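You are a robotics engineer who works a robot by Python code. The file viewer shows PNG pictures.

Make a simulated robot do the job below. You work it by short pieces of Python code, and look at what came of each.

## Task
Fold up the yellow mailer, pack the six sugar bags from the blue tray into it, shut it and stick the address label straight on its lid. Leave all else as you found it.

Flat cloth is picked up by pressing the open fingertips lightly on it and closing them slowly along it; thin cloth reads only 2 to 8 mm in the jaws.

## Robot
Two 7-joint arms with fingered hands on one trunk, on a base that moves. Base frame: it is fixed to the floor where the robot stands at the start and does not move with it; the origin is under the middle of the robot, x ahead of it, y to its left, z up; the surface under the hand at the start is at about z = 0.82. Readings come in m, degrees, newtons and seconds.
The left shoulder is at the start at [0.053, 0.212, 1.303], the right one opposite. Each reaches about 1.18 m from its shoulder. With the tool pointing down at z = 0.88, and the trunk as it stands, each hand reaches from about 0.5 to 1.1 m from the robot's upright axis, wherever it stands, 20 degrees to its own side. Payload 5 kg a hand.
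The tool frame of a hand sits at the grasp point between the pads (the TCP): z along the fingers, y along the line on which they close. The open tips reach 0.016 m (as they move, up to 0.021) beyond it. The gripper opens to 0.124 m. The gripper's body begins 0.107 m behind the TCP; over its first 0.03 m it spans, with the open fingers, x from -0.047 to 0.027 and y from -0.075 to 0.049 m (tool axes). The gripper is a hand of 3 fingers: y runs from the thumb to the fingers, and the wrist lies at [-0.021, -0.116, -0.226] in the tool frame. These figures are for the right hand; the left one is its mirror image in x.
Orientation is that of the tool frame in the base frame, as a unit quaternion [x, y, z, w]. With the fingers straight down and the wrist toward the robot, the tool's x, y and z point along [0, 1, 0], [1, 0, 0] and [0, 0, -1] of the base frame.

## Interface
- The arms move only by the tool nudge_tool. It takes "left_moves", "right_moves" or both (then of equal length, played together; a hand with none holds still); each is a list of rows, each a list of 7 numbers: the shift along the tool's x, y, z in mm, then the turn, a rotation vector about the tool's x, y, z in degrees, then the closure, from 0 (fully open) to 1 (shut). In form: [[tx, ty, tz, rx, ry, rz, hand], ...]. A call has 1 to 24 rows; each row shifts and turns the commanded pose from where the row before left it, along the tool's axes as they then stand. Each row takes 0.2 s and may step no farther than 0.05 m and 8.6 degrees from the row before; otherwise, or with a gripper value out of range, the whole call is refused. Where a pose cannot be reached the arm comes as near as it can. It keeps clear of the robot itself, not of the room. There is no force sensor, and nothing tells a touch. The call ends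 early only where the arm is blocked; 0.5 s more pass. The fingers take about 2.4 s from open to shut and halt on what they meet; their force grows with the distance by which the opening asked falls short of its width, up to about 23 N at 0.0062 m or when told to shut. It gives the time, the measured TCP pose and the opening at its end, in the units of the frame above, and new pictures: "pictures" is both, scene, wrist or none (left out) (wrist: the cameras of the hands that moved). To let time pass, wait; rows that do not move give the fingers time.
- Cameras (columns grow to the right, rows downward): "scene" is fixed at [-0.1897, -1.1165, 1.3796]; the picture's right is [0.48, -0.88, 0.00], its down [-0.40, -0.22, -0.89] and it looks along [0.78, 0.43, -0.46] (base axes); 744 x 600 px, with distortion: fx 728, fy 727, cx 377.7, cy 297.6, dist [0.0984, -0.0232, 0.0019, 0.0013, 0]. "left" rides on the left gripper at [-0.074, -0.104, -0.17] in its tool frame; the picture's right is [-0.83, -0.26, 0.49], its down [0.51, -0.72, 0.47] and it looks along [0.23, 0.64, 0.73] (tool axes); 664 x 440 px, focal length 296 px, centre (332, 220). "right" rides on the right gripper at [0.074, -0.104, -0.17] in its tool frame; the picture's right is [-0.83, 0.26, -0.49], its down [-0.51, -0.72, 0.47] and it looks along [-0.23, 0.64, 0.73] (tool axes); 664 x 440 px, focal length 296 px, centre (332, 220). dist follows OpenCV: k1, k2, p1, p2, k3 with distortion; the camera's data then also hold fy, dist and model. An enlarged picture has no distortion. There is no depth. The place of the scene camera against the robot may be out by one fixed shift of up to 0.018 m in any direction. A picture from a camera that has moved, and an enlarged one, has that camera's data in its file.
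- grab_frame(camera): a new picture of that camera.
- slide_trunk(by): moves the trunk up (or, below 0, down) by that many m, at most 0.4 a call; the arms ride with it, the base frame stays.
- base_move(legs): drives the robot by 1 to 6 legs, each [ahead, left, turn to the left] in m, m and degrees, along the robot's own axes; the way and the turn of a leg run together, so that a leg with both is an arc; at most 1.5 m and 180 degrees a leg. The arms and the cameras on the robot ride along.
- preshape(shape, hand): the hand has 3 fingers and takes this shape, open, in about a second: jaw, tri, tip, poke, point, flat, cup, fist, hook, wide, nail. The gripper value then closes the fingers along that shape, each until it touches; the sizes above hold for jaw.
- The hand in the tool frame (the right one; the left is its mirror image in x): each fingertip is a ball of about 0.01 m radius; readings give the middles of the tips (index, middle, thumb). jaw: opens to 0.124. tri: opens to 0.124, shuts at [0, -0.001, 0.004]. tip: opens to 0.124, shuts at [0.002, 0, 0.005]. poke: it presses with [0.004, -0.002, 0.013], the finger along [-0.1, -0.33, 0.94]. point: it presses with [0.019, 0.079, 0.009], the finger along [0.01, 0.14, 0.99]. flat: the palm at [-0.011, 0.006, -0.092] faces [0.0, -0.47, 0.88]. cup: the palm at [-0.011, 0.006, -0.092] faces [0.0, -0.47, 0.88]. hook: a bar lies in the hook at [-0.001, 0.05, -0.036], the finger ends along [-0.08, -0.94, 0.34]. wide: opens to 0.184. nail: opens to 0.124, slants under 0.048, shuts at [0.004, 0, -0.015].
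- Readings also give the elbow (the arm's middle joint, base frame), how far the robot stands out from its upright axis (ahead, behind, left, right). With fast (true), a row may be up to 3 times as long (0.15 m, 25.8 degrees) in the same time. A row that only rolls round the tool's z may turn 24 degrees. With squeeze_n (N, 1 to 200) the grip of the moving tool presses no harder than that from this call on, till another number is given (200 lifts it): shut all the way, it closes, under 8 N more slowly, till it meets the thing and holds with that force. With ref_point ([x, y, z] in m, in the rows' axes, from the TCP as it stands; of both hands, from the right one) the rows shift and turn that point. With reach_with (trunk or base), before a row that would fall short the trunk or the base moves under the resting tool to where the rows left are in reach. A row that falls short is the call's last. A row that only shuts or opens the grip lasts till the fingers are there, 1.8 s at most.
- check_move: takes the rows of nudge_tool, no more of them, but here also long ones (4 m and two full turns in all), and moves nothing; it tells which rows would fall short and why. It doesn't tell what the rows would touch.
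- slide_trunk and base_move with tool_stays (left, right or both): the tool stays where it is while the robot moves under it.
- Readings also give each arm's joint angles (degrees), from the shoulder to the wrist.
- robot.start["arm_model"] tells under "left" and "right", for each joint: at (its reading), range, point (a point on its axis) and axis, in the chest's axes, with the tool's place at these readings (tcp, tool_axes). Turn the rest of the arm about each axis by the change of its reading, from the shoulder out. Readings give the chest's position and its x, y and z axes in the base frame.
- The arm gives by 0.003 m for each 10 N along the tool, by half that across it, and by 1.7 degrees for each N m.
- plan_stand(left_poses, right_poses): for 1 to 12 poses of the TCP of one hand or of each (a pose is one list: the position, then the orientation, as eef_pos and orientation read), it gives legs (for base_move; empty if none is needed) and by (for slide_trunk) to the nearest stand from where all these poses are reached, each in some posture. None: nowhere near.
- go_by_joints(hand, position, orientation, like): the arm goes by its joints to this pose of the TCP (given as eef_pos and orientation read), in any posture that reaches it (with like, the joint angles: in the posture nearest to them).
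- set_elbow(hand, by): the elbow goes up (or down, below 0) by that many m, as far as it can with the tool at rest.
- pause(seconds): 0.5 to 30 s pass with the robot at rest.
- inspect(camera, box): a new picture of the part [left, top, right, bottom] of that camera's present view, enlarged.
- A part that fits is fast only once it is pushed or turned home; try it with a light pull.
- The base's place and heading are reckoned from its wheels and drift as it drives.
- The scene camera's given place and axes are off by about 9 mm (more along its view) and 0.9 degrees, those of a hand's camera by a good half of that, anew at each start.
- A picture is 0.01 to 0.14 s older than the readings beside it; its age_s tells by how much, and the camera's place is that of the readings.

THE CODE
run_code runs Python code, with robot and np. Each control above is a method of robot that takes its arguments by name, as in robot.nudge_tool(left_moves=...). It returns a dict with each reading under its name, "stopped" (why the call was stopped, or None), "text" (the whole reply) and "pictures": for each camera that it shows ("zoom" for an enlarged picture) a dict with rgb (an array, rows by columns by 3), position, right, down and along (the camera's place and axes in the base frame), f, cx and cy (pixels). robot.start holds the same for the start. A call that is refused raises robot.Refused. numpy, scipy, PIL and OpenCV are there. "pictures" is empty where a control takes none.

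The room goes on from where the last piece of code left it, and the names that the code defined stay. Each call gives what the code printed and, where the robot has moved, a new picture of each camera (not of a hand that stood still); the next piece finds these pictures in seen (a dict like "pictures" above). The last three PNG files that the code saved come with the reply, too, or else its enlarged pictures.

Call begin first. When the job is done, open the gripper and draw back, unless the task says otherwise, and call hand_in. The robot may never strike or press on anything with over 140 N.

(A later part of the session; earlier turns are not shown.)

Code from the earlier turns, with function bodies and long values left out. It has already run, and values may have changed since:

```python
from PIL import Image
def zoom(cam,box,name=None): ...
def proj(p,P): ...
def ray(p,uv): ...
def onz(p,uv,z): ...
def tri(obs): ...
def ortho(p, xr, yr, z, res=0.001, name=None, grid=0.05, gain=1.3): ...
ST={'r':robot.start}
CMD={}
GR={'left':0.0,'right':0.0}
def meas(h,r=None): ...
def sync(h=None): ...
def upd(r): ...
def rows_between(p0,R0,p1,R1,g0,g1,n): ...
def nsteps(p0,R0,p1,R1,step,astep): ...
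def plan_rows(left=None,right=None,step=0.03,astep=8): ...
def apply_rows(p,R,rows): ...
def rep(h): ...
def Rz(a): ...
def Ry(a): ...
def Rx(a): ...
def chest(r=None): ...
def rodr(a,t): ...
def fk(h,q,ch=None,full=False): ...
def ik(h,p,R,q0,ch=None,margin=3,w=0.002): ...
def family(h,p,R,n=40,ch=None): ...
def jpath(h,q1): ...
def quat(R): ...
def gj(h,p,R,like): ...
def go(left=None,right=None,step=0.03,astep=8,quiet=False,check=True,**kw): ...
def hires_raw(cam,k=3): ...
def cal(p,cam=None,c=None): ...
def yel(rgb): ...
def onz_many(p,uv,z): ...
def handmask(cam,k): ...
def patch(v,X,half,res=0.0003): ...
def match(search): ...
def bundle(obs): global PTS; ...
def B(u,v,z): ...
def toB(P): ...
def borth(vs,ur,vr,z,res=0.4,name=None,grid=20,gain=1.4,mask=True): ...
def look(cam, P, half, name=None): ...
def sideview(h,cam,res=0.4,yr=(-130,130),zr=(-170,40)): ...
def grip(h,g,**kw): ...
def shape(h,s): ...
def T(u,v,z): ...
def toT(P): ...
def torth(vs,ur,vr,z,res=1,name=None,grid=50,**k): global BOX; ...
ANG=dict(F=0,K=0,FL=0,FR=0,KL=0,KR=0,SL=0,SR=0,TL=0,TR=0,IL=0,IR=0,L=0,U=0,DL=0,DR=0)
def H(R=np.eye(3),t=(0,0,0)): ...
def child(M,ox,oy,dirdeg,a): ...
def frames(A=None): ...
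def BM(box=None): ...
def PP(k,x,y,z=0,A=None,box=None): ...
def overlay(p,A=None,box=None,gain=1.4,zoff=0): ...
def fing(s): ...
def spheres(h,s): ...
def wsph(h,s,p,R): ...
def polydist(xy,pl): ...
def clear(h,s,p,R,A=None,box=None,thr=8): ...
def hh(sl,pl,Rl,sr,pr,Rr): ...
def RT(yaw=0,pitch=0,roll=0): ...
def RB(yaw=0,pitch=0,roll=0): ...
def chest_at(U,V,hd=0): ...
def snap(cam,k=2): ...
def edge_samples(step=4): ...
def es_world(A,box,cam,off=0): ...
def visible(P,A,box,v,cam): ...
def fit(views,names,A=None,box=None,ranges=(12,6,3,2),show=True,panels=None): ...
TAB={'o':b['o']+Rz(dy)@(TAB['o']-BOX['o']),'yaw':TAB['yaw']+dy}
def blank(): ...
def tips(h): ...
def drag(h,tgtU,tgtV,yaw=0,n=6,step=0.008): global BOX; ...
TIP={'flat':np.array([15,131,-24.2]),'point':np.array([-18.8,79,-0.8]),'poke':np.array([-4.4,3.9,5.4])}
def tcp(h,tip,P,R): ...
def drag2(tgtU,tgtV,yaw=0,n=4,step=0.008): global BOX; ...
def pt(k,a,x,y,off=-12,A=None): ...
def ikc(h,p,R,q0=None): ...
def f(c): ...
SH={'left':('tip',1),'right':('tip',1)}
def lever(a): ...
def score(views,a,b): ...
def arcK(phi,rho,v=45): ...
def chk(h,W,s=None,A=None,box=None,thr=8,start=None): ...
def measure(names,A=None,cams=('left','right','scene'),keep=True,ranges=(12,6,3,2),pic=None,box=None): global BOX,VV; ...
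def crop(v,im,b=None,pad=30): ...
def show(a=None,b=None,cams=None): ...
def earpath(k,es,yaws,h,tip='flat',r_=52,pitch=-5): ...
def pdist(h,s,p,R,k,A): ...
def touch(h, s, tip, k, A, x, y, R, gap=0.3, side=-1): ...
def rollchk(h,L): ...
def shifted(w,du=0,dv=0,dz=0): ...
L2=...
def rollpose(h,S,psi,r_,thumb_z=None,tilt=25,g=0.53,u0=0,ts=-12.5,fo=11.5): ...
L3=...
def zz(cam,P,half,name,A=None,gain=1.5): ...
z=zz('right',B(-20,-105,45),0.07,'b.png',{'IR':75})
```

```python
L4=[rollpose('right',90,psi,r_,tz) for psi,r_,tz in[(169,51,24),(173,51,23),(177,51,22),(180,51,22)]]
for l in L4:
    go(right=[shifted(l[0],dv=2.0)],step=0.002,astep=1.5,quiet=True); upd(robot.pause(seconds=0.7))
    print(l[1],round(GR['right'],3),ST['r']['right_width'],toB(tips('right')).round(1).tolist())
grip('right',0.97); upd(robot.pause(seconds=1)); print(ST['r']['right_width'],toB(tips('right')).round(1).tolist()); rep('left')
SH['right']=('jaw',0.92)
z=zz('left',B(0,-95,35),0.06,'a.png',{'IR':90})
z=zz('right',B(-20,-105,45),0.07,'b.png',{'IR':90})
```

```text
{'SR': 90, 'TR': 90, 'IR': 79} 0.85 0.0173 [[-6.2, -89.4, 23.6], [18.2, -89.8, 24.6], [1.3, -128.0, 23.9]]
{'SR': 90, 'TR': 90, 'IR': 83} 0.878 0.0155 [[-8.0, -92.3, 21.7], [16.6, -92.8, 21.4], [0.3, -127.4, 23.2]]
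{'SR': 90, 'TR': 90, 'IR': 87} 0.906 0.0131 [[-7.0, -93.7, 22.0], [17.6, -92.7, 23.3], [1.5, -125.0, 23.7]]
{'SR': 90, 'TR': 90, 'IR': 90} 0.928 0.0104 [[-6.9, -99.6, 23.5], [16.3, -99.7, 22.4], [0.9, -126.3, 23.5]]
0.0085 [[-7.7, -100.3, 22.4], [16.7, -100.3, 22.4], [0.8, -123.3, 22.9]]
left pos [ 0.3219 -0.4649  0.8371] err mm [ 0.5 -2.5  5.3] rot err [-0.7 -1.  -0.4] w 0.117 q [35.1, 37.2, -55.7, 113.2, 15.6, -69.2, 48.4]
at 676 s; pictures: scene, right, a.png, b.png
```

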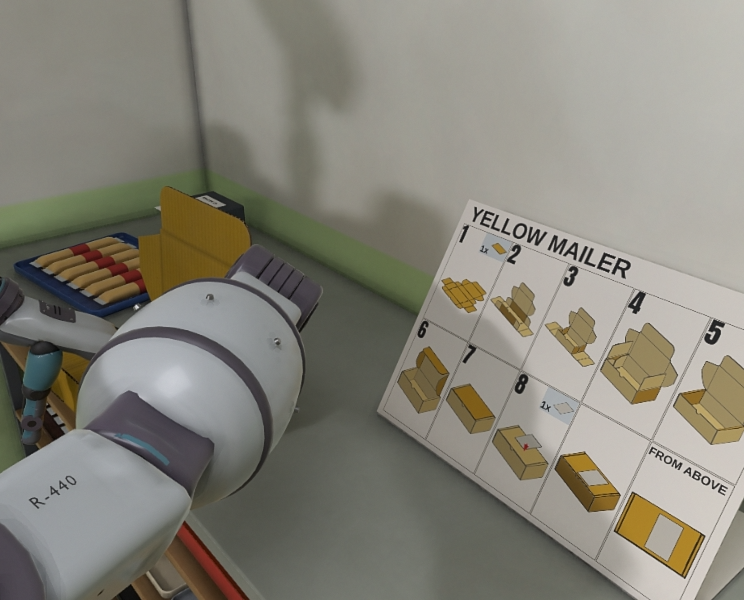

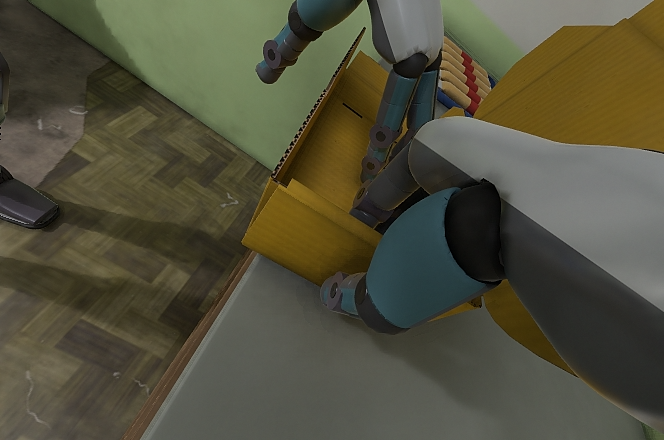

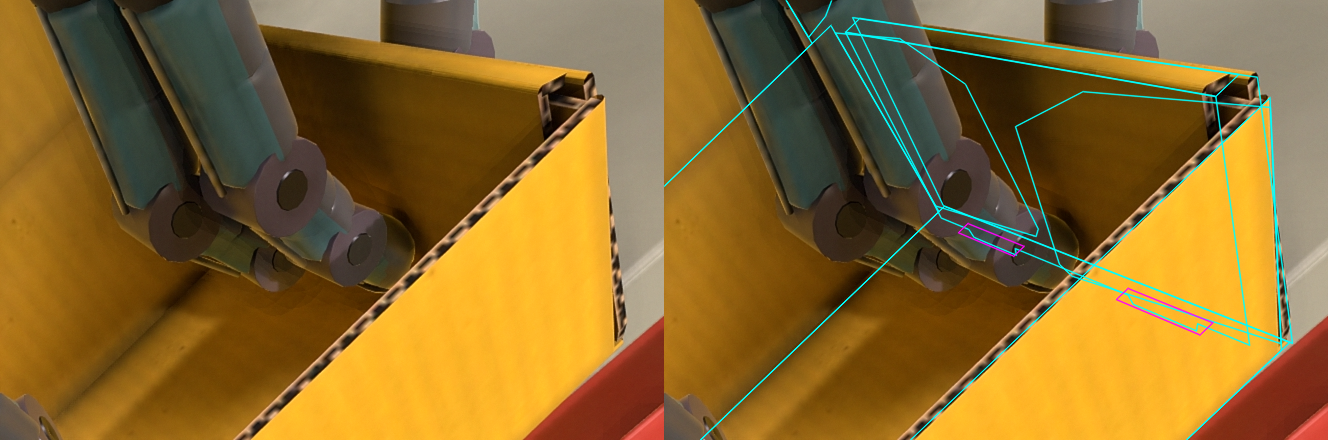

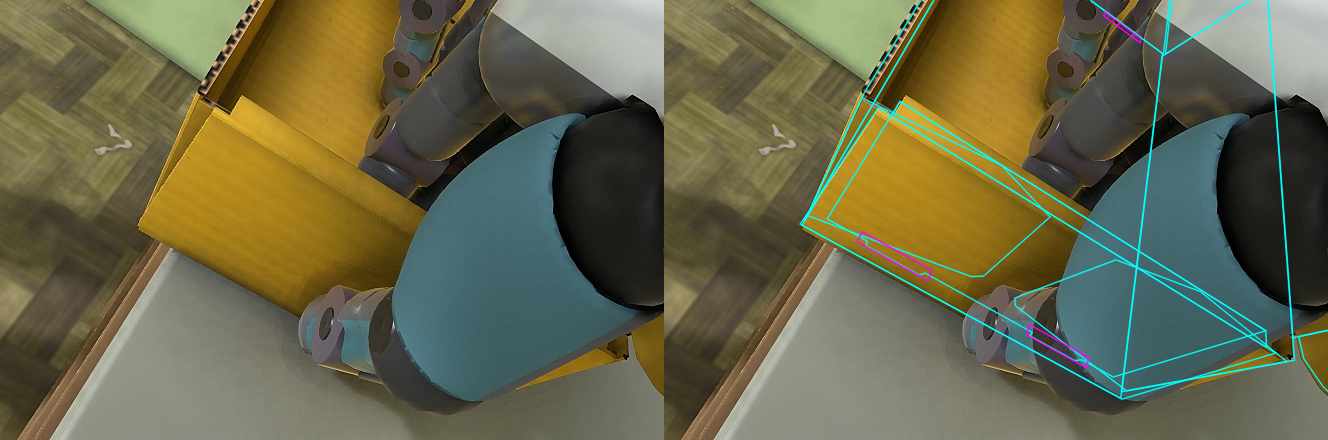

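```python
upd(robot.pause(seconds=2))
grip('right',0.8); upd(robot.pause(seconds=0.5)); grip('right',0.65); upd(robot.pause(seconds=1)); SH['right']=('jaw',0.65)
z=zz('left',B(0,-95,35),0.06,'c.png',{'IR':90})
go(right=[(CMD['right'][0]+[0,0,0.09],None)],step=0.01)
ANG.update(TR=90,IR=90,FR=90,KR=90)
z=zz('left',B(0,-95,35),0.06,'a.png')
z=zz('right',B(-20,-105,45),0.08,'b.png')
```

```text
right pos [ 0.3318 -0.6258  0.9353] err mm [-1.5 -2.4 -1.5] rot err [0.2 0.1 0. ] w 0.0438 q [60.6, 36.9, -61.3, 88.7, 91.0, -70.4, -54.6]
at 691 s; pictures: scene, right, c.png, a.png, b.png
```

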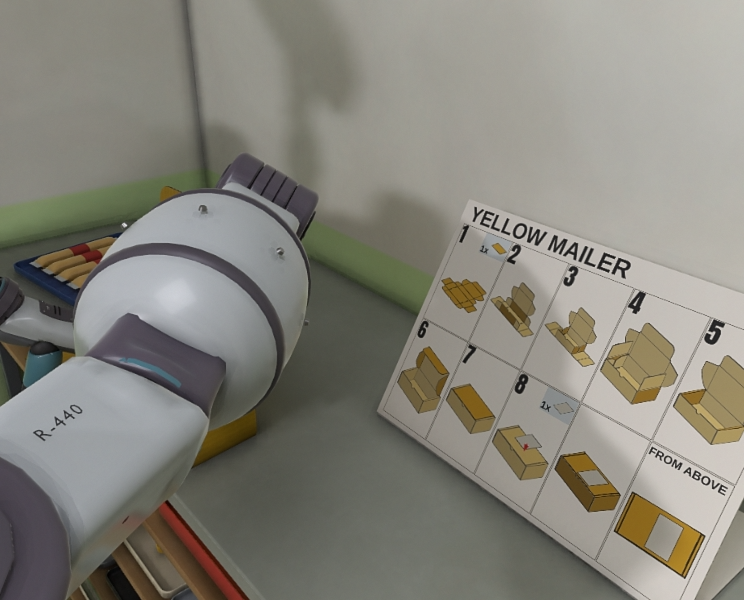

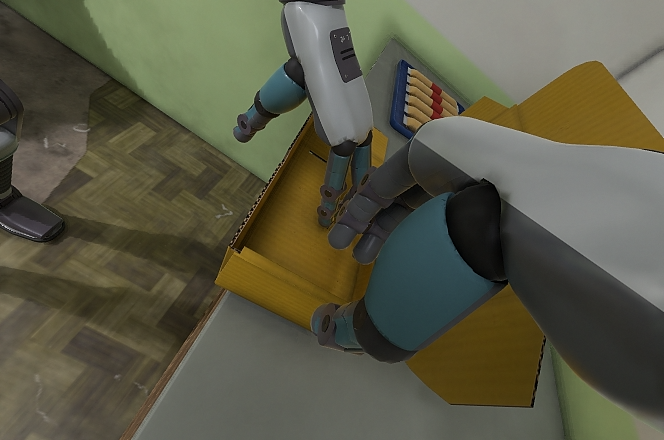

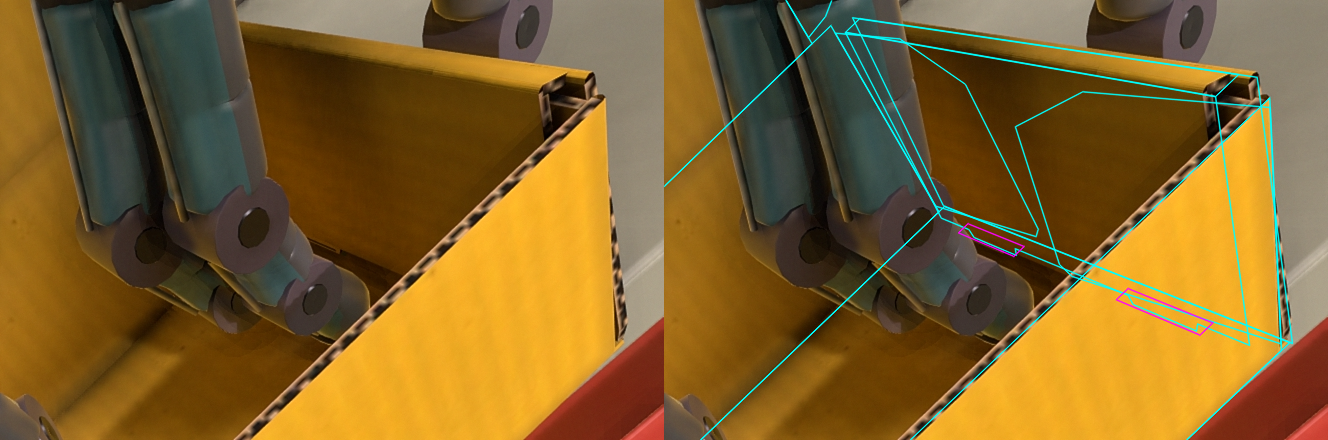

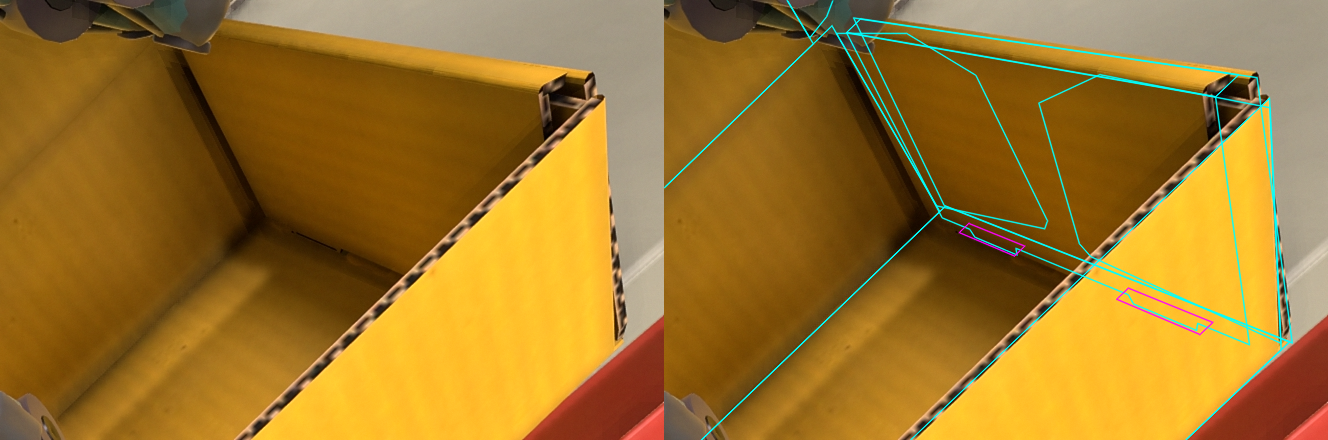

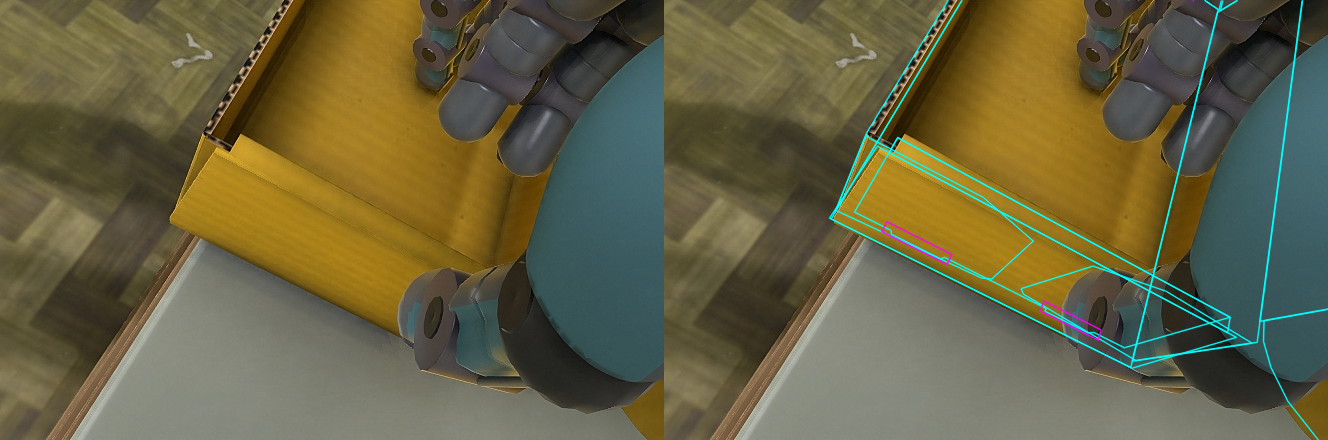

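```python
p=cal(seen['right'],'right')
for uv in[(110,45),(180,105),(258,168)]: print(toT(onz(p,uv,0.0)))
go(right=[(B(0,-110.5,45),RB(90,0))],step=0.01)
grip('right',1.0,squeeze_n=15); upd(robot.pause(seconds=0.7)); print(ST['r']['right_width'],toB(tips('right')).round(1).tolist()); SH['right']=('jaw',0.92)
go(left=[(CMD['left'][0]+[0,0,0.01],None)],step=0.004)
W=[(CMD['left'][0]+B(-10,0,95)-B(0,0,0),None),(T(-60,200,200),RT(-20))]
chk('left',W); go(left=W,step=0.015)
drag('right',42,-80,2,step=0.008)
a,b=measure(['F','K','L'],pic=['left'],cams=('left','right'))
```

```text
[-980.1741  900.1254 -819.5   ]
[-597.3549  844.3867 -819.5   ]
[-153.423   798.3581 -819.5   ]
right pos [ 0.3327 -0.6248  0.8626] err mm [-0.6 -1.4 -2.2] rot err [0.4 0.2 0. ] w 0.0438 q [57.2, 35.1, -62.9, 83.7, 89.8, -66.5, -59.7]
0.0041 [[-7.5, -99.9, 39.1], [16.7, -100.2, 38.7], [-0.0, -124.7, 40.0]]
left pos [ 0.3214 -0.4627  0.8435] err mm [ 0.  -0.3  1.7] rot err [-0.2 -0.  -0.3] w 0.1166 q [35.8, 37.3, -55.3, 113.8, 17.1, -70.7, 47.9]
0 {} hh 56 ik ok [40, 39, -53, 122, 23, -81, 48] [-357, 489, 240]
1 {} hh 68 ik ok [40, 59, -43, 131, 44, -73, 39] [-421, 609, 345]
left pos [ 0.3306 -0.3257  1.0204] err mm [0.3 1.1 0.9] rot err [-0.2 -0.3  0.2] w 0.1168 q [40.3, 58.8, -43.1, 131.0, 43.3, -72.7, 38.9]
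right pos [ 0.2798 -0.7316  0.8619] err mm [-0.4 -3.4 -2.6] rot err [-0.1  0.4  0.5] w 0.0061 q [54.3, 44.4, -59.3, 84.5, 95.0, -68.3, -67.2]
fit n 589 med 0.21 T [ 42.6 -81.2   0. ] yawT 3.3 {} {'F': (86.1, 76), 'K': (84.3, 2), 'L': (0.2, 5)}
at 712 s; pictures: scene, right, left, a.png
```

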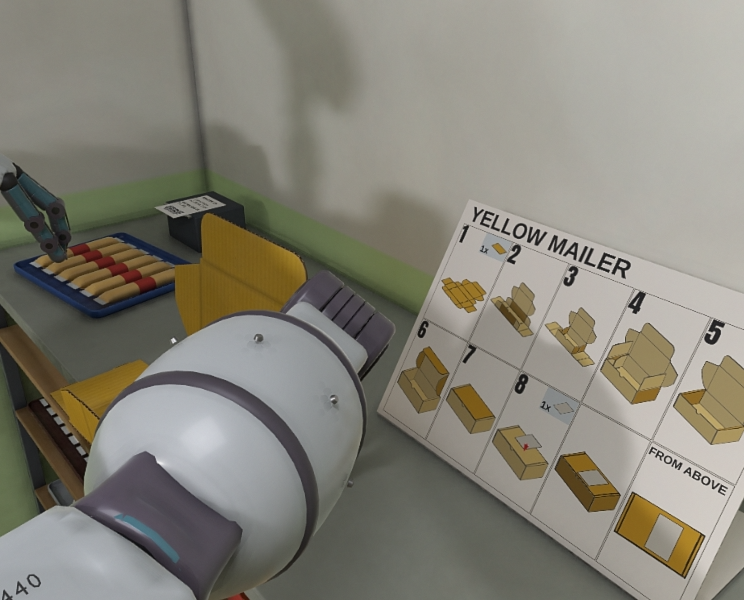

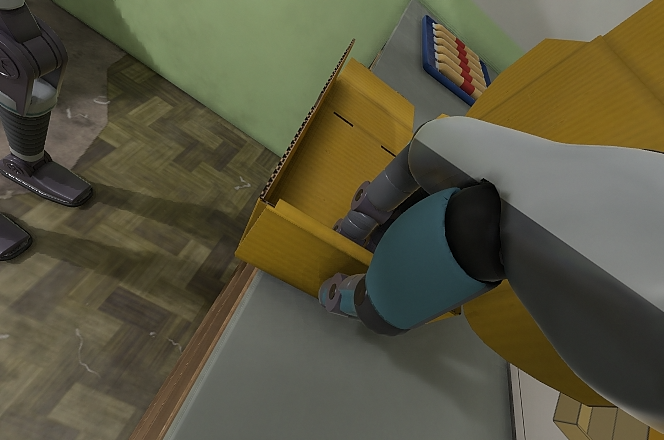

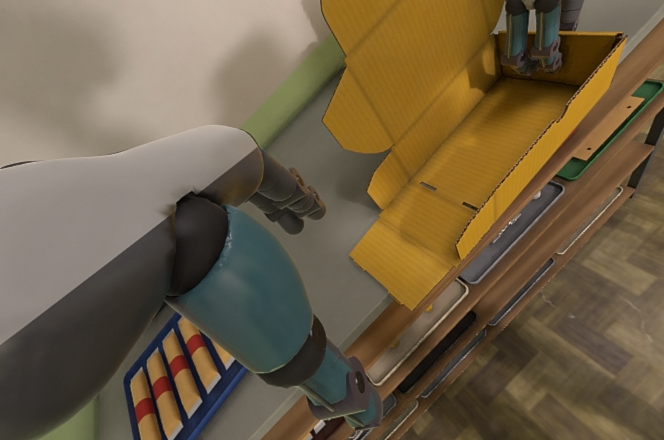

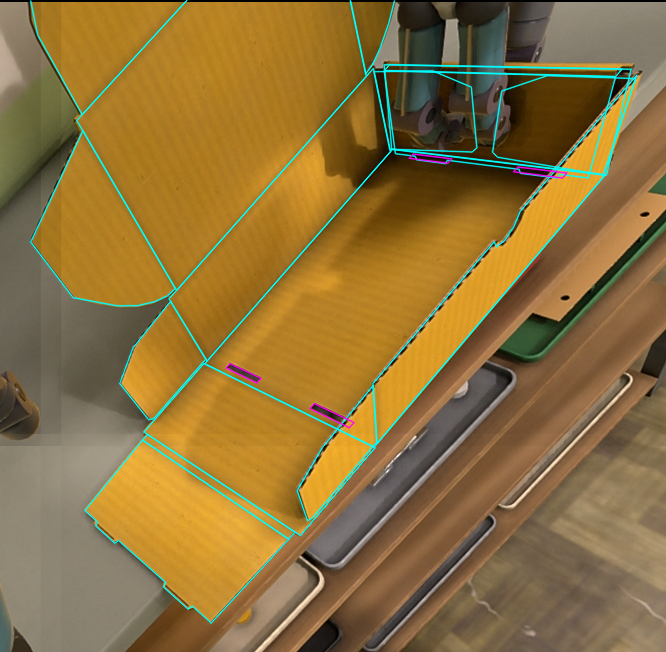

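```python
grip('right',0.65,squeeze_n=200); upd(robot.pause(seconds=0.7)); SH['right']=('jaw',0.65)
go(right=[(CMD['right'][0]+[0,0,0.075],None)],step=0.012)
RHR=RB(8,-0.7)
W=[(B(-40,-110,130),RB(50,0)),(B(-64,-25,110),RHR)]
chk('right',W); go(right=W); grip('right',0); SH['right']='jaw0'; upd(robot.pause(seconds=0.8))
chk('right',[(B(-64,-25,26),RHR)],thr=20)
go(right=[(B(-64,-25,26),RHR)],step=0.015); go(right=[(B(-64,-25,12),RHR)],step=0.003); print(toB(tips('right')))
shape('left','flat'); SH['left']='flat'
a,b=measure(['F','K','L'],pic=['right'],cams=('left','right','scene'))
WF=[touch('left','flat','flat','FL',{'FL':e},50,26,RB(yw,-5)) for e,yw in[(0,-70),(15,-73),(30,-76),(45,-80),(60,-84),(75,-88),(90,-92),(105,-96),(117,-100)]]
W0=[tcp('left','flat',B(-105,190,110),RB(-65,-5)),tcp('left','flat',B(-100,163,30),RB(-70,-5))]
chk('left',W0+WF[::4])
```

```text
right pos [ 0.2799 -0.7322  0.9376] err mm [-0.3 -4.  -1.9] rot err [0.1 0.3 0.4] w 0.0432 q [58.5, 46.8, -58.2, 89.8, 96.6, -71.9, -61.7]
0 {} hh 286 ik ok [47, 55, -50, 110, 70, -58, -11] [-381, -585, 340]
1 {} hh 206 ik ok [34, 40, -44, 122, 23, -80, 43] [-392, -496, 225]
right pos [ 0.2512 -0.6327  0.9276] err mm [ 1.3 -3.9 -1.9] rot err [ 0.5 -0.1 -0.1] w 0.0431 q [43.4, 45.7, -56.3, 121.5, 26.1, -75.1, 52.2]
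0 {'B': (8.9, 'middle2'), 'table': (11.9, 'middle2')} hh 211 ik ok [39, 44, -59, 116, 19, -68, 53] [-382, -520, 253]
right pos [ 0.2511 -0.6322  0.8439] err mm [ 1.2 -3.4 -1.6] rot err [ 0.3  0.1 -0.1] w 0.1175 q [38.4, 44.2, -59.0, 114.9, 19.8, -67.2, 52.7]
right pos [ 0.2509 -0.6314  0.8337] err mm [ 1.  -2.6  2.2] rot err [-0.3 -1.5 -0.1] w 0.1168 q [37.2, 43.9, -59.1, 114.5, 17.1, -65.7, 53.5]
[[   5.7303   -8.4198   12.9795]
 [  11.5683  -33.6591   12.182 ]
 [-132.3954  -37.0733    8.8745]]
fit n 766 med 0.28 T [ 41.7 -80.5   0. ] yawT 3.68 {} {'F': (85.1, 111), 'K': (83.7, 19), 'L': (0.0, 7)}
0 {} hh 143 ik ok [29, 68, -50, 124, 70, -40, -17] [-497, 649, 379]
1 {} hh 144 ik ok [29, 61, -54, 115, 72, -39, -30] [-476, 617, 324]
2 {'FL': (0.0, 'middle2')} hh 168 ik ok [30, 59, -54, 112, 74, -40, -31] [-468, 610, 318]
3 {'FL': (-11.1, 'middle1')} hh 139 ik ok [38, 51, -53, 98, 89, -54, -57] [-404, 565, 291]
4 {'FL': (-3.0, 'index2')} hh 90 ik ok [47, 40, -55, 84, 94, -67, -72] [-330, 500, 275]
at 740 s; pictures: scene, right, left, a.png
```

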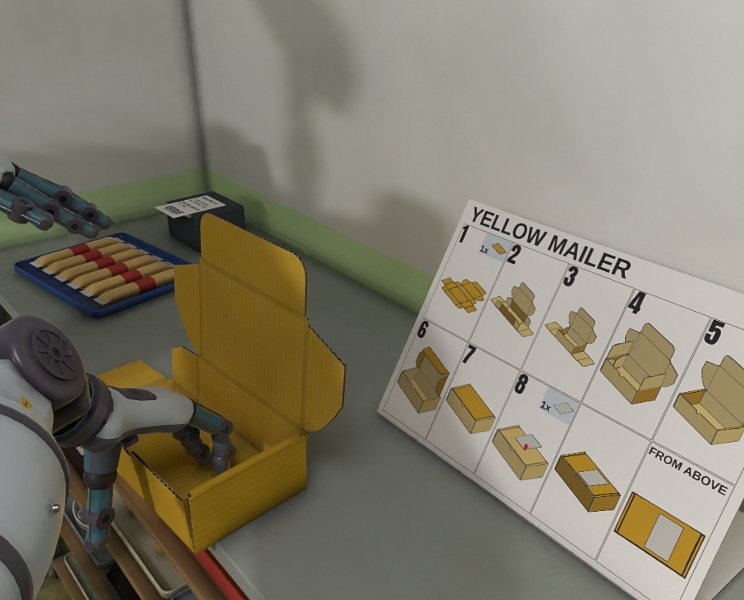

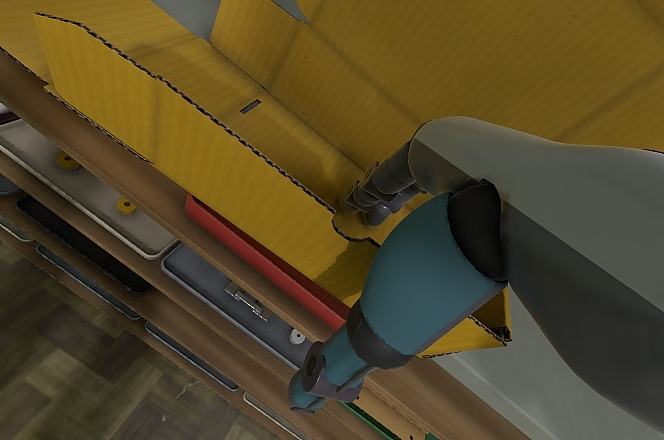

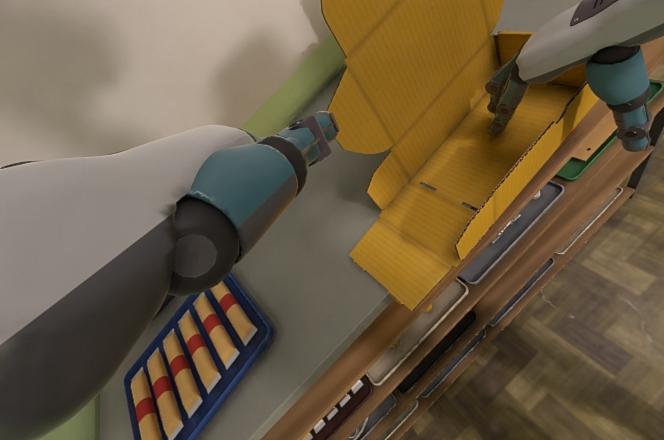

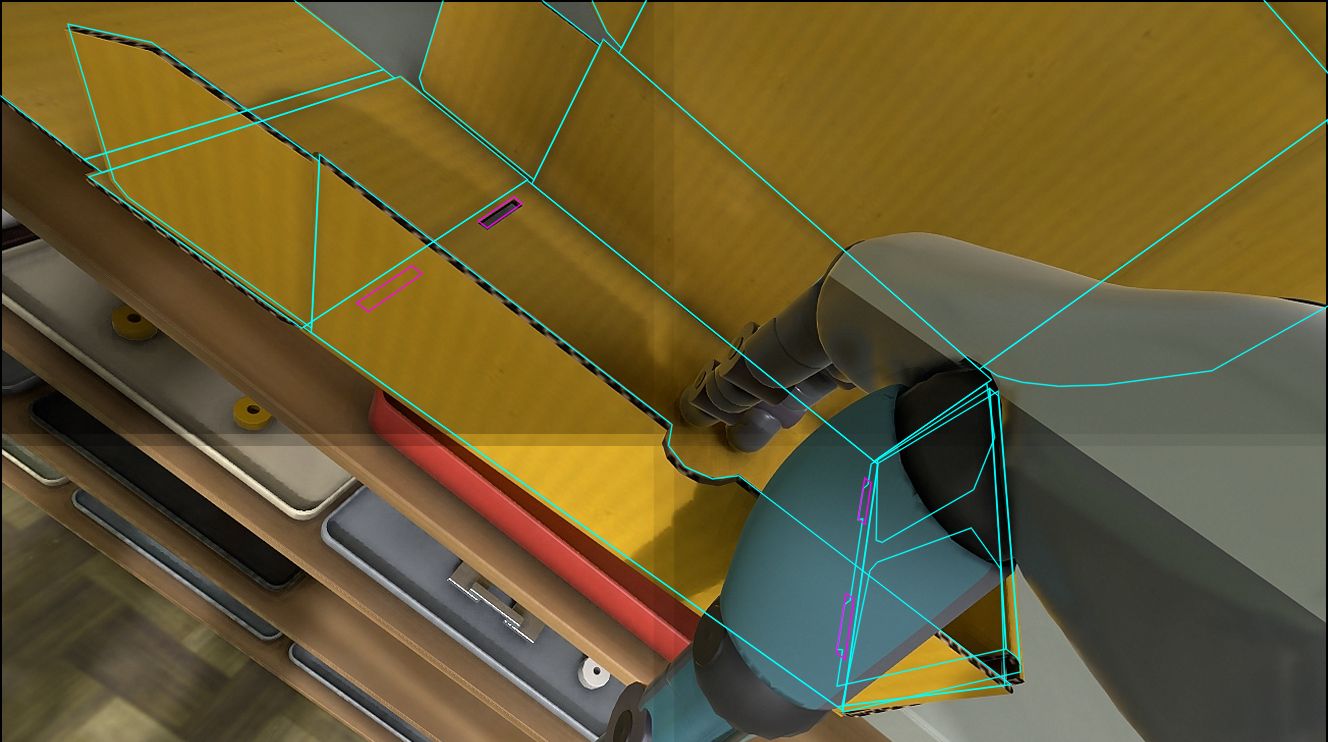

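```python
r=upd(robot.set_elbow(hand='left',by=-0.08)); print(toT(r['left_elbow']),r['left_joint angles'])
W0=[tcp('left','flat',B(-40,215,120),RB(-65,-5)),tcp('left','flat',B(-102,205,45),RB(-76,-5)),tcp('left','flat',B(-100,163,30),RB(-74,-5))]
chk('left',W0)
for w in W0: go(left=[w],step=0.015); print(toT(ST['r']['left_elbow']))
WF=[touch('left','flat','flat','FL',{'FL':e},51,26,RB(yw,-5)) for e,yw in[(0,-74),(15,-76),(30,-78),(45,-81),(60,-84),(75,-88),(90,-92),(105,-96),(116,-100)]]
go(left=WF,step=0.003,astep=1.5); upd(robot.pause(seconds=2.5))
go(left=[WF[7],WF[6],WF[5],WF[4]],step=0.005); go(left=[tcp('left','flat',B(-20,205,55),RB(-90,-5))],step=0.012)
a,b=measure(['F','K','FL'],A={'FL':90},pic=['right'],cams=('left','right','scene'))
```

```text
[-441.4303  564.1704  269.1   ] [28.8, 49.1, -27.3, 130.8, 40.9, -81.2, 29.4]
0 {} hh 170 ik ok [15, 52, -21, 116, 73, -61, -32] [-516, 585, 263]
1 {} hh 183 ik ok [11, 51, -24, 112, 78, -59, -49] [-537, 579, 251]
2 {} hh 173 ik ok [12, 47, -27, 112, 71, -59, -44] [-531, 553, 224]
left pos [ 0.3196 -0.2839  0.9062] err mm [ 0.1 -1.4  2.2] rot err [-0.2 -0.2  0. ] w 0.0 q [20.7, 59.1, -30.7, 116.6, 75.9, -52.9, -29.5]
[-496.7879  613.03    309.1   ]
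left pos [ 0.2824 -0.2701  0.83  ] err mm [ 0.3 -1.2  1. ] rot err [-0.4  0.  -0.2] w 0.0 q [17.1, 57.7, -34.1, 111.7, 82.7, -51.6, -48.5]
[-511.3871  606.7241  291.6   ]
left pos [ 0.266  -0.3103  0.8149] err mm [-0.1 -0.7  0.9] rot err [-0.3  0.  -0.2] w 0.0 q [18.0, 53.4, -36.6, 112.4, 74.6, -51.0, -41.3]
[-507.8912  583.9492  265.3   ]
left pos [ 0.377  -0.4035  0.8167] err mm [-1.  -0.6  0.9] rot err [ 0.1 -0.  -0.3] w 0.0 q [41.1, 36.2, -44.1, 84.5, 87.3, -74.2, -72.3]
left pos [ 0.3465 -0.3455  0.8167] err mm [ 0.1 -0.2  2. ] rot err [-0.2 -0.2  0.1] w 0.0 q [30.1, 45.3, -38.9, 97.8, 83.1, -62.2, -57.3]
left pos [ 0.3905 -0.2984  0.8402] err mm [-0.7 -0.6  1.2] rot err [-0.3 -0.2 -0.2] w 0.0 q [33.8, 47.2, -36.9, 91.9, 91.0, -70.1, -68.5]
fit n 667 med 0.48 T [ 44.1 -81.6   0. ] yawT 2.9 {} {'F': (84.8, 125), 'K': (84.1, 22), 'FL': (90.8, 29)}
at 782 s; pictures: scene, left, a.png
```

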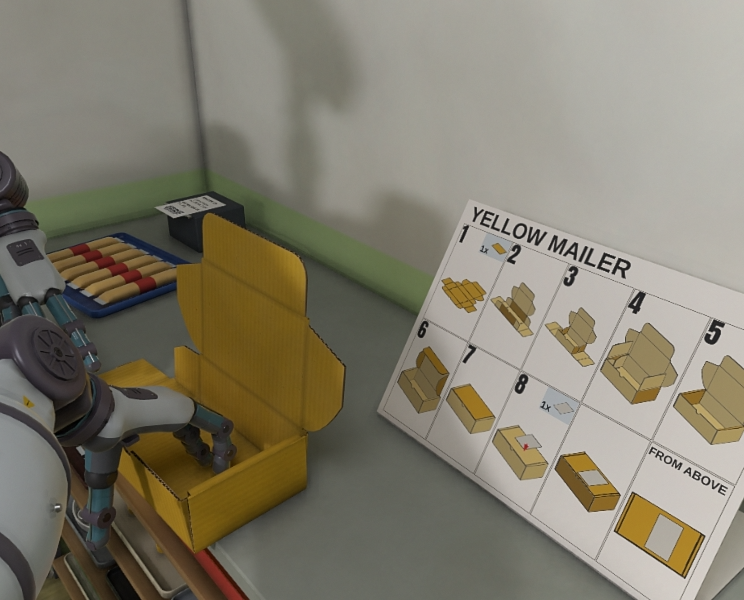

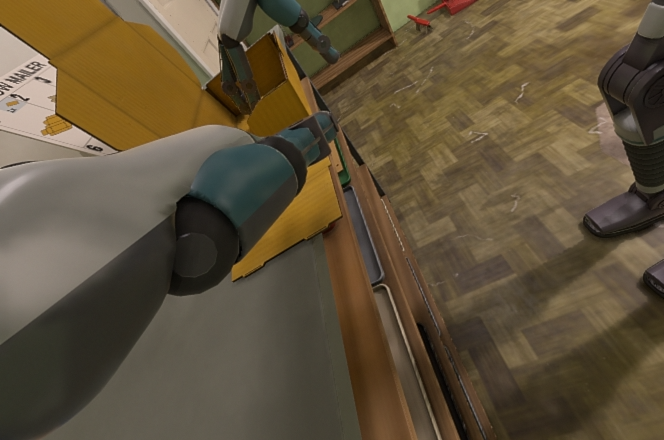

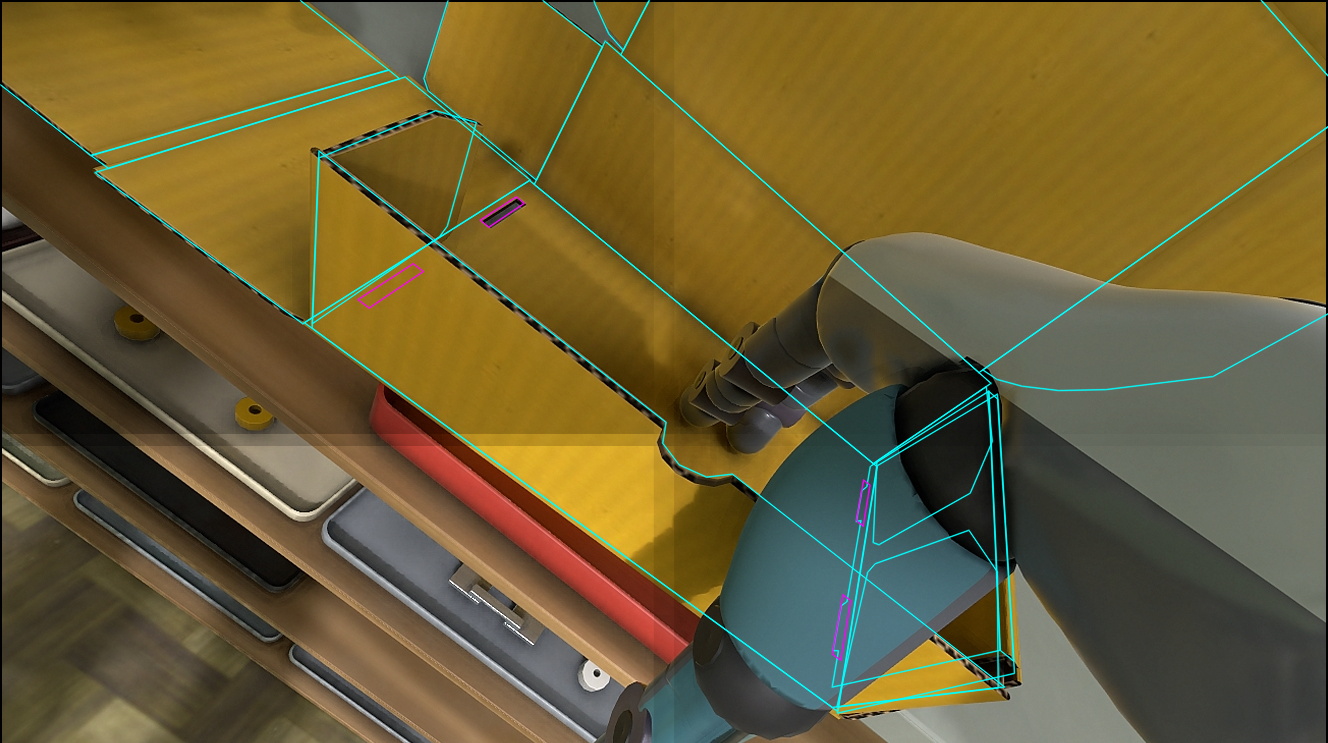

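```python
WK=[]
for e,r_,yw in[(0,54,95),(15,54,93),(30,54,90),(45,55,88),(60,57,85),(75,61,82),(90,66,78),(105,67,74),(117,67,71)]:
    A={'KL':e}; Tt=touch('left','flat','flatI','KL',A,r_,-28,RB(-yw,-5)); WK.append(Tt)
    if e in(0,90,117): print(e,np.round(toB(Tt[0]+Tt[1]@(TIP['flatI'])/1000)),clear('left','flat',*Tt,A=A),ikc('left',*Tt))
W0=[tcp('left','flatI',B(20,225,40),RB(-95,-5)),tcp('left','flatI',B(100,225,35),RB(-95,-5)),tcp('left','flatI',B(100,166,30),RB(-95,-5))]
chk('left',W0)
go(left=W0,step=0.015)
go(left=WK,step=0.003,astep=1.5); upd(robot.pause(seconds=2.5))
go(left=WK[::-1][1:5],step=0.005); go(left=[tcp('left','flatI',B(0,215,60),RB(-80,-5))],step=0.012); upd(robot.pause(seconds=0.5))
a,b=measure(['F','K','FL','KL'],A={'KL':90},pic=['right'],cams=('left','right','scene'))
```

```text
0 [ 84. 166.  28.] {'KL': (0.0, 'index2')} ('ok', [52, 28, -43, 56, 89, -78, -85], [-264, 417, 271])
90 [  7. 130.  36.] {'KL': (-0.0, 'middle2')} ('ok', [36, 39, -40, 89, 79, -63, -54], [-381, 495, 231])
117 [  1. 107.  37.] {'FL': (-4.3, 'index2'), 'KL': (-0.0, 'middle2')} ('ok', [31, 38, -38, 96, 71, -60, -42], [-405, 491, 214])
0 {} hh 193 ik ok [45, 38, -40, 71, 91, -78, -82] [-331, 489, 264]
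1 {} hh 205 ik ok [55, 29, -42, 50, 90, -81, -91] [-256, 427, 289]
2 {} hh 178 ik ok [54, 26, -43, 52, 89, -79, -87] [-250, 404, 279]
left pos [ 0.5314 -0.4072  0.812 ] err mm [-0.2 -2.5  2.4] rot err [-0.1 -0.  -0.5] w 0.0 q [54.5, 26.2, -42.8, 52.1, 88.7, -78.8, -87.1]
left pos [ 0.3728 -0.4124  0.8184] err mm [-0.  -2.3  2.1] rot err [-0.3  0.1 -0.2] w 0.1192 q [33.0, 39.5, -40.3, 96.1, 72.3, -57.8, -41.5]
left pos [ 0.442  -0.3877  0.8148] err mm [ 0.  -1.5  1.4] rot err [ 0.2  0.4 -0.4] w 0.1189 q [41.6, 36.2, -40.7, 79.4, 85.3, -68.9, -65.9]
left pos [ 0.4265 -0.3133  0.8421] err mm [ 0.7 -0.8  2.5] rot err [ 0.  -0.1 -0.4] w 0.1189 q [35.7, 45.5, -37.0, 89.2, 87.7, -66.2, -61.2]
fit n 657 med 0.35 T [ 42.  -81.5   0. ] yawT 3.04 {} {'F': (84.8, 76), 'K': (83.9, 25), 'FL': (89.8, 34), 'KL': (92.3, 57)}
at 819 s; pictures: scene, left, a.png
```

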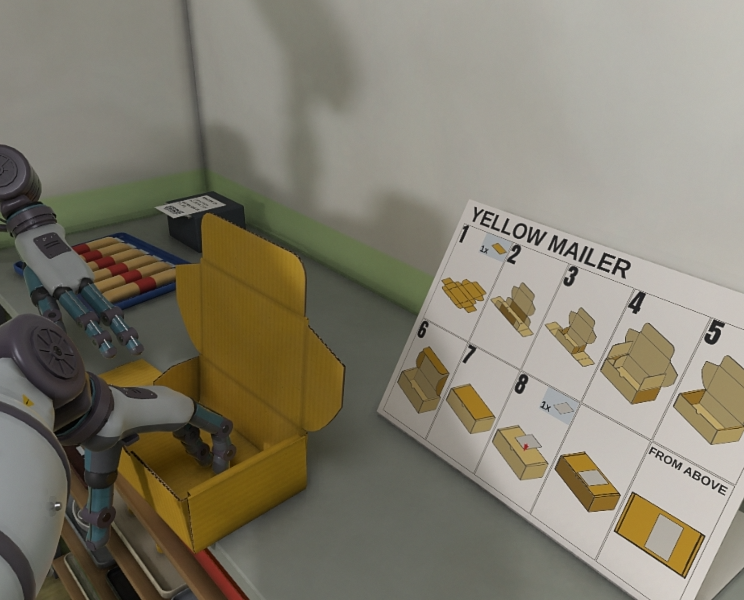

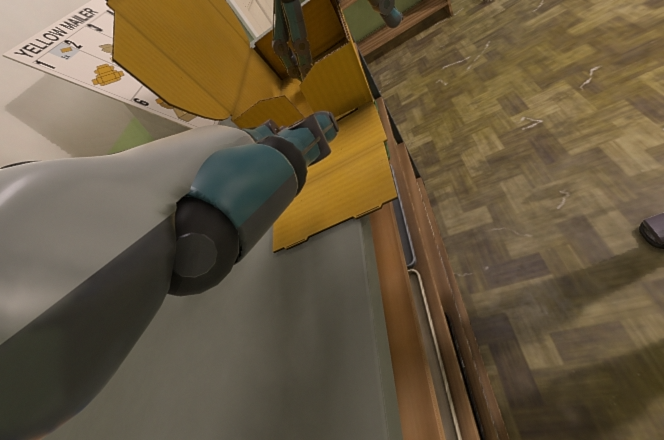

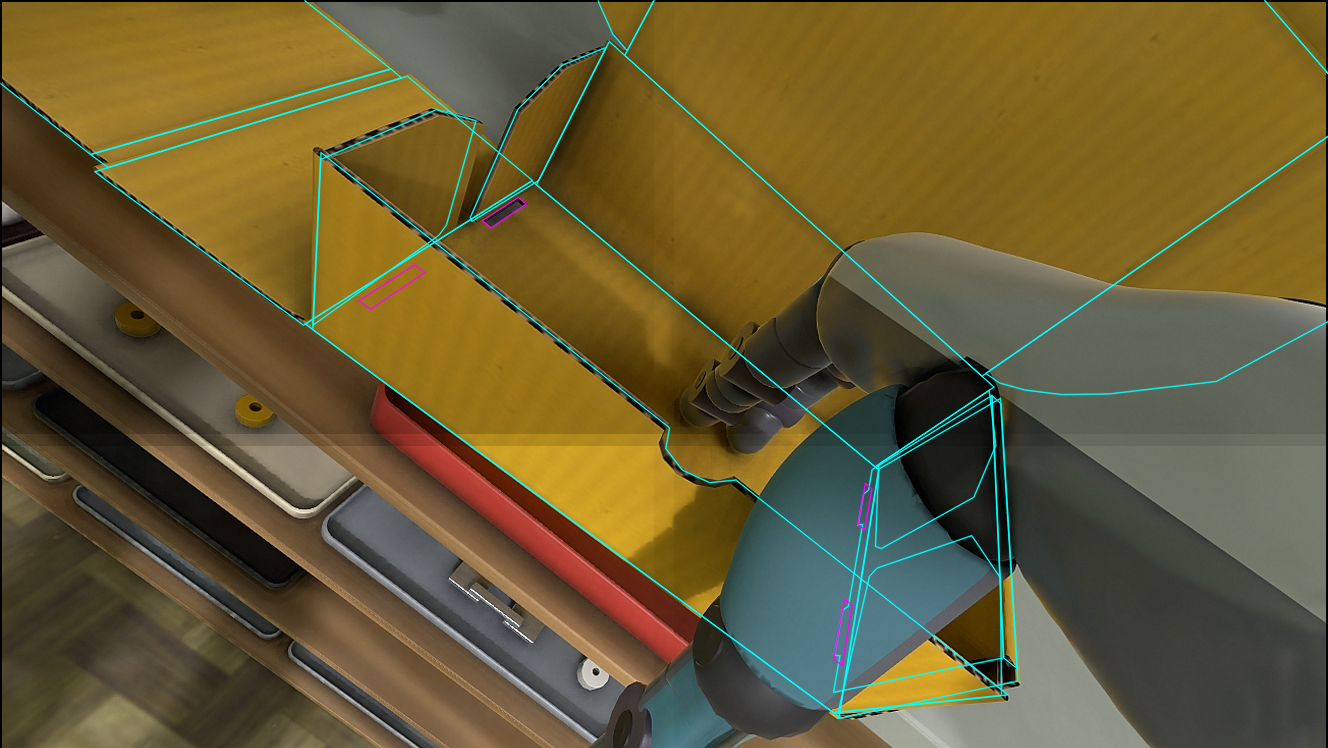

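```python
RS=RB(-8,-5)
spec=[(0,60,62),(8,60,62),(20,58,60),(35,56,53),(50,55,46)]
WS=[touch('left','flat','flatI','SL',{'SL':s_},r_,y_,RS) for s_,r_,y_ in spec]
for (s_,_,_),Tt in zip(spec,WS): print(s_,np.round(toB(Tt[0]+Tt[1]@TIP['flatI']/1000)),clear('left','flat',*Tt,A={'SL':s_},thr=10),hh('flat',*Tt,'jaw0',*CMD['right']),ikc('left',*Tt))
W0=[tcp('left','flatI',B(-105,200,55),RB(-70,-5)),tcp('left','flatI',B(-115,180,10),RB(-40,-5)),tcp('left','flatI',B(-105,175,-32),RS),tcp('left','flatI',B(-63,175,-32),RS)]
chk('left',W0,thr=12)
```

```text
0 [-62. 175. -20.] {'SL': (0.1, 'index1'), 'TL': (4.8, 'middle1'), 'IL': (-4.6, 'middle1'), 'table': (3.8, 'middle2')} (147.5, 'thumb3', 'thumb3') ('ok', [-12, -7, -4, 121, -4, -60, -6], [-715, 153, 99])
8 [-62. 178. -10.] {'SL': (0.2, 'index1'), 'TL': (4.2, 'index1'), 'IL': (-1.1, 'middle1'), 'table': (4.0, 'middle2')} (145.7, 'cam0', 'cam0') ('ok', [-12, -6, -5, 122, -4, -61, -5], [-714, 160, 98])
20 [-60. 177.   2.] {'SL': (0.1, 'index1'), 'TL': (3.8, 'index1'), 'IL': (4.1, 'middle1'), 'table': (1.9, 'middle2')} (139.7, 'cam0', 'cam0') ('ok', [-11, 0, -9, 123, -4, -64, 3], [-705, 208, 93])
35 [-53. 174.  15.] {'SL': (-0.1, 'index1'), 'TL': (2.3, 'index1'), 'IL': (3.7, 'index1'), 'table': (1.8, 'middle2')} (128.9, 'cam0', 'cam0') ('ok', [-9, 1, -10, 124, -5, -66, 4], [-692, 218, 90])
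50 [-46. 166.  31.] {'SL': (-0.1, 'index1'), 'TL': (0.5, 'index1'), 'IL': (0.9, 'index1')} (115.0, 'cam0', 'cam0') ('ok', [-6, 7, -14, 125, -5, -69, 11], [-670, 259, 87])
0 {} hh 190 ik ok [17, 55, -32, 111, 77, -52, -41] [-510, 593, 277]
1 {'SL': (5.5, 'middle2'), 'TL': (6.9, 'middle2'), 'IL': (6.9, 'middle2')} hh 178 ik ok [-6, 36, -16, 123, 34, -55, -8] [-650, 483, 166]
2 {'SL': (4.2, 'middle2'), 'TL': (5.7, 'middle2'), 'IL': (5.5, 'middle2')} hh 152 ik ok [-16, 7, -13, 123, -7, -58, 12] [-745, 260, 107]
3 {'SL': (9.9, 'index1'), 'TL': (11.3, 'middle1'), 'IL': (5.7, 'middle1'), 'table': (4.8, 'middle2')} hh 148 ik ok [-11, 7, -13, 120, -5, -60, 11] [-703, 259, 94]
at 819 s; pictures: none, as the robot has not moved
```

```python
spec=[(0,60,64),(8,60,64),(20,58,63),(35,56,56),(50,55,46)]
WS=[touch('left','flat','flatI','SL',{'SL':s_},r_,y_,RS) for s_,r_,y_ in spec]
W0=[tcp('left','flatI',B(-110,200,55),RB(-70,-5)),tcp('left','flatI',B(-125,180,5),RB(-40,-5)),tcp('left','flatI',B(-105,175,-32),RS),tcp('left','flatI',B(-64,175,-32),RS)]
for w in W0[:3]: go(left=[w],step=0.015); print(toT(ST['r']['left_elbow']))
print(toT(tips('left')))
go(left=W0[3:],step=0.008); print(toT(tips('left')))
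go(left=WS,step=0.003); upd(robot.pause(seconds=0.5))
a,b=measure(['F','K','FL','KL','SL'],A={'SL':48},pic=['right'],cams=('left','right','scene'))
```

```text
left pos [ 0.2954 -0.2869  0.8374] err mm [ 1.  -1.8  2.8] rot err [-0.2  0.1  0. ] w 0.1189 q [18.1, 56.0, -33.8, 112.3, 77.0, -51.1, -39.8]
[-508.7408  598.9468  284.4   ]
left pos [ 0.214  -0.3077  0.7872] err mm [ 0.2 -0.4  2.6] rot err [-0.3  0.1 -0.3] w 0.1189 q [-2.7, 45.6, -25.7, 123.8, 31.3, -47.8, 4.3]
[-617.3191  543.2199  211.8   ]
left pos [ 0.1809 -0.3606  0.7515] err mm [-0.1 -1.6  3.9] rot err [ 0.  -0.2 -0.3] w 0.1189 q [-12.0, 18.3, -21.8, 124.0, -8.9, -60.0, 26.5]
[-710.4954  348.884   111.6   ]
[[ -72.0057   85.757   -27.6054]
 [ -56.1608  115.4439  -33.3047]
 [-126.1349   55.3324   -4.0583]]
left pos [ 0.2198 -0.3728  0.7519] err mm [ 0.1 -0.3  4.3] rot err [-0.2 -0.3 -0.3] w 0.1189 q [-7.0, 17.7, -21.5, 120.5, -6.2, -61.1, 25.1]
[[-31.5175  89.3019 -26.7787]
 [-15.6514 118.9738 -32.4976]
 [-85.7251  58.9384  -3.3335]]
left pos [ 0.2343 -0.3863  0.8126] err mm [0.6 0.7 2.3] rot err [ 0.  -0.  -0.2] w 0.0001 q [-2.9, 16.8, -21.4, 125.7, -4.3, -70.2, 23.4]
fit n 615 med 0.3 T [ 50.  -78.4   0. ] yawT -1.1 {} {'F': (83.9, 106), 'K': (84.0, 24), 'FL': (92.7, 27), 'KL': (93.3, 68), 'SL': (50.7, 47)}
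at 844 s; pictures: scene, left, a.png
```

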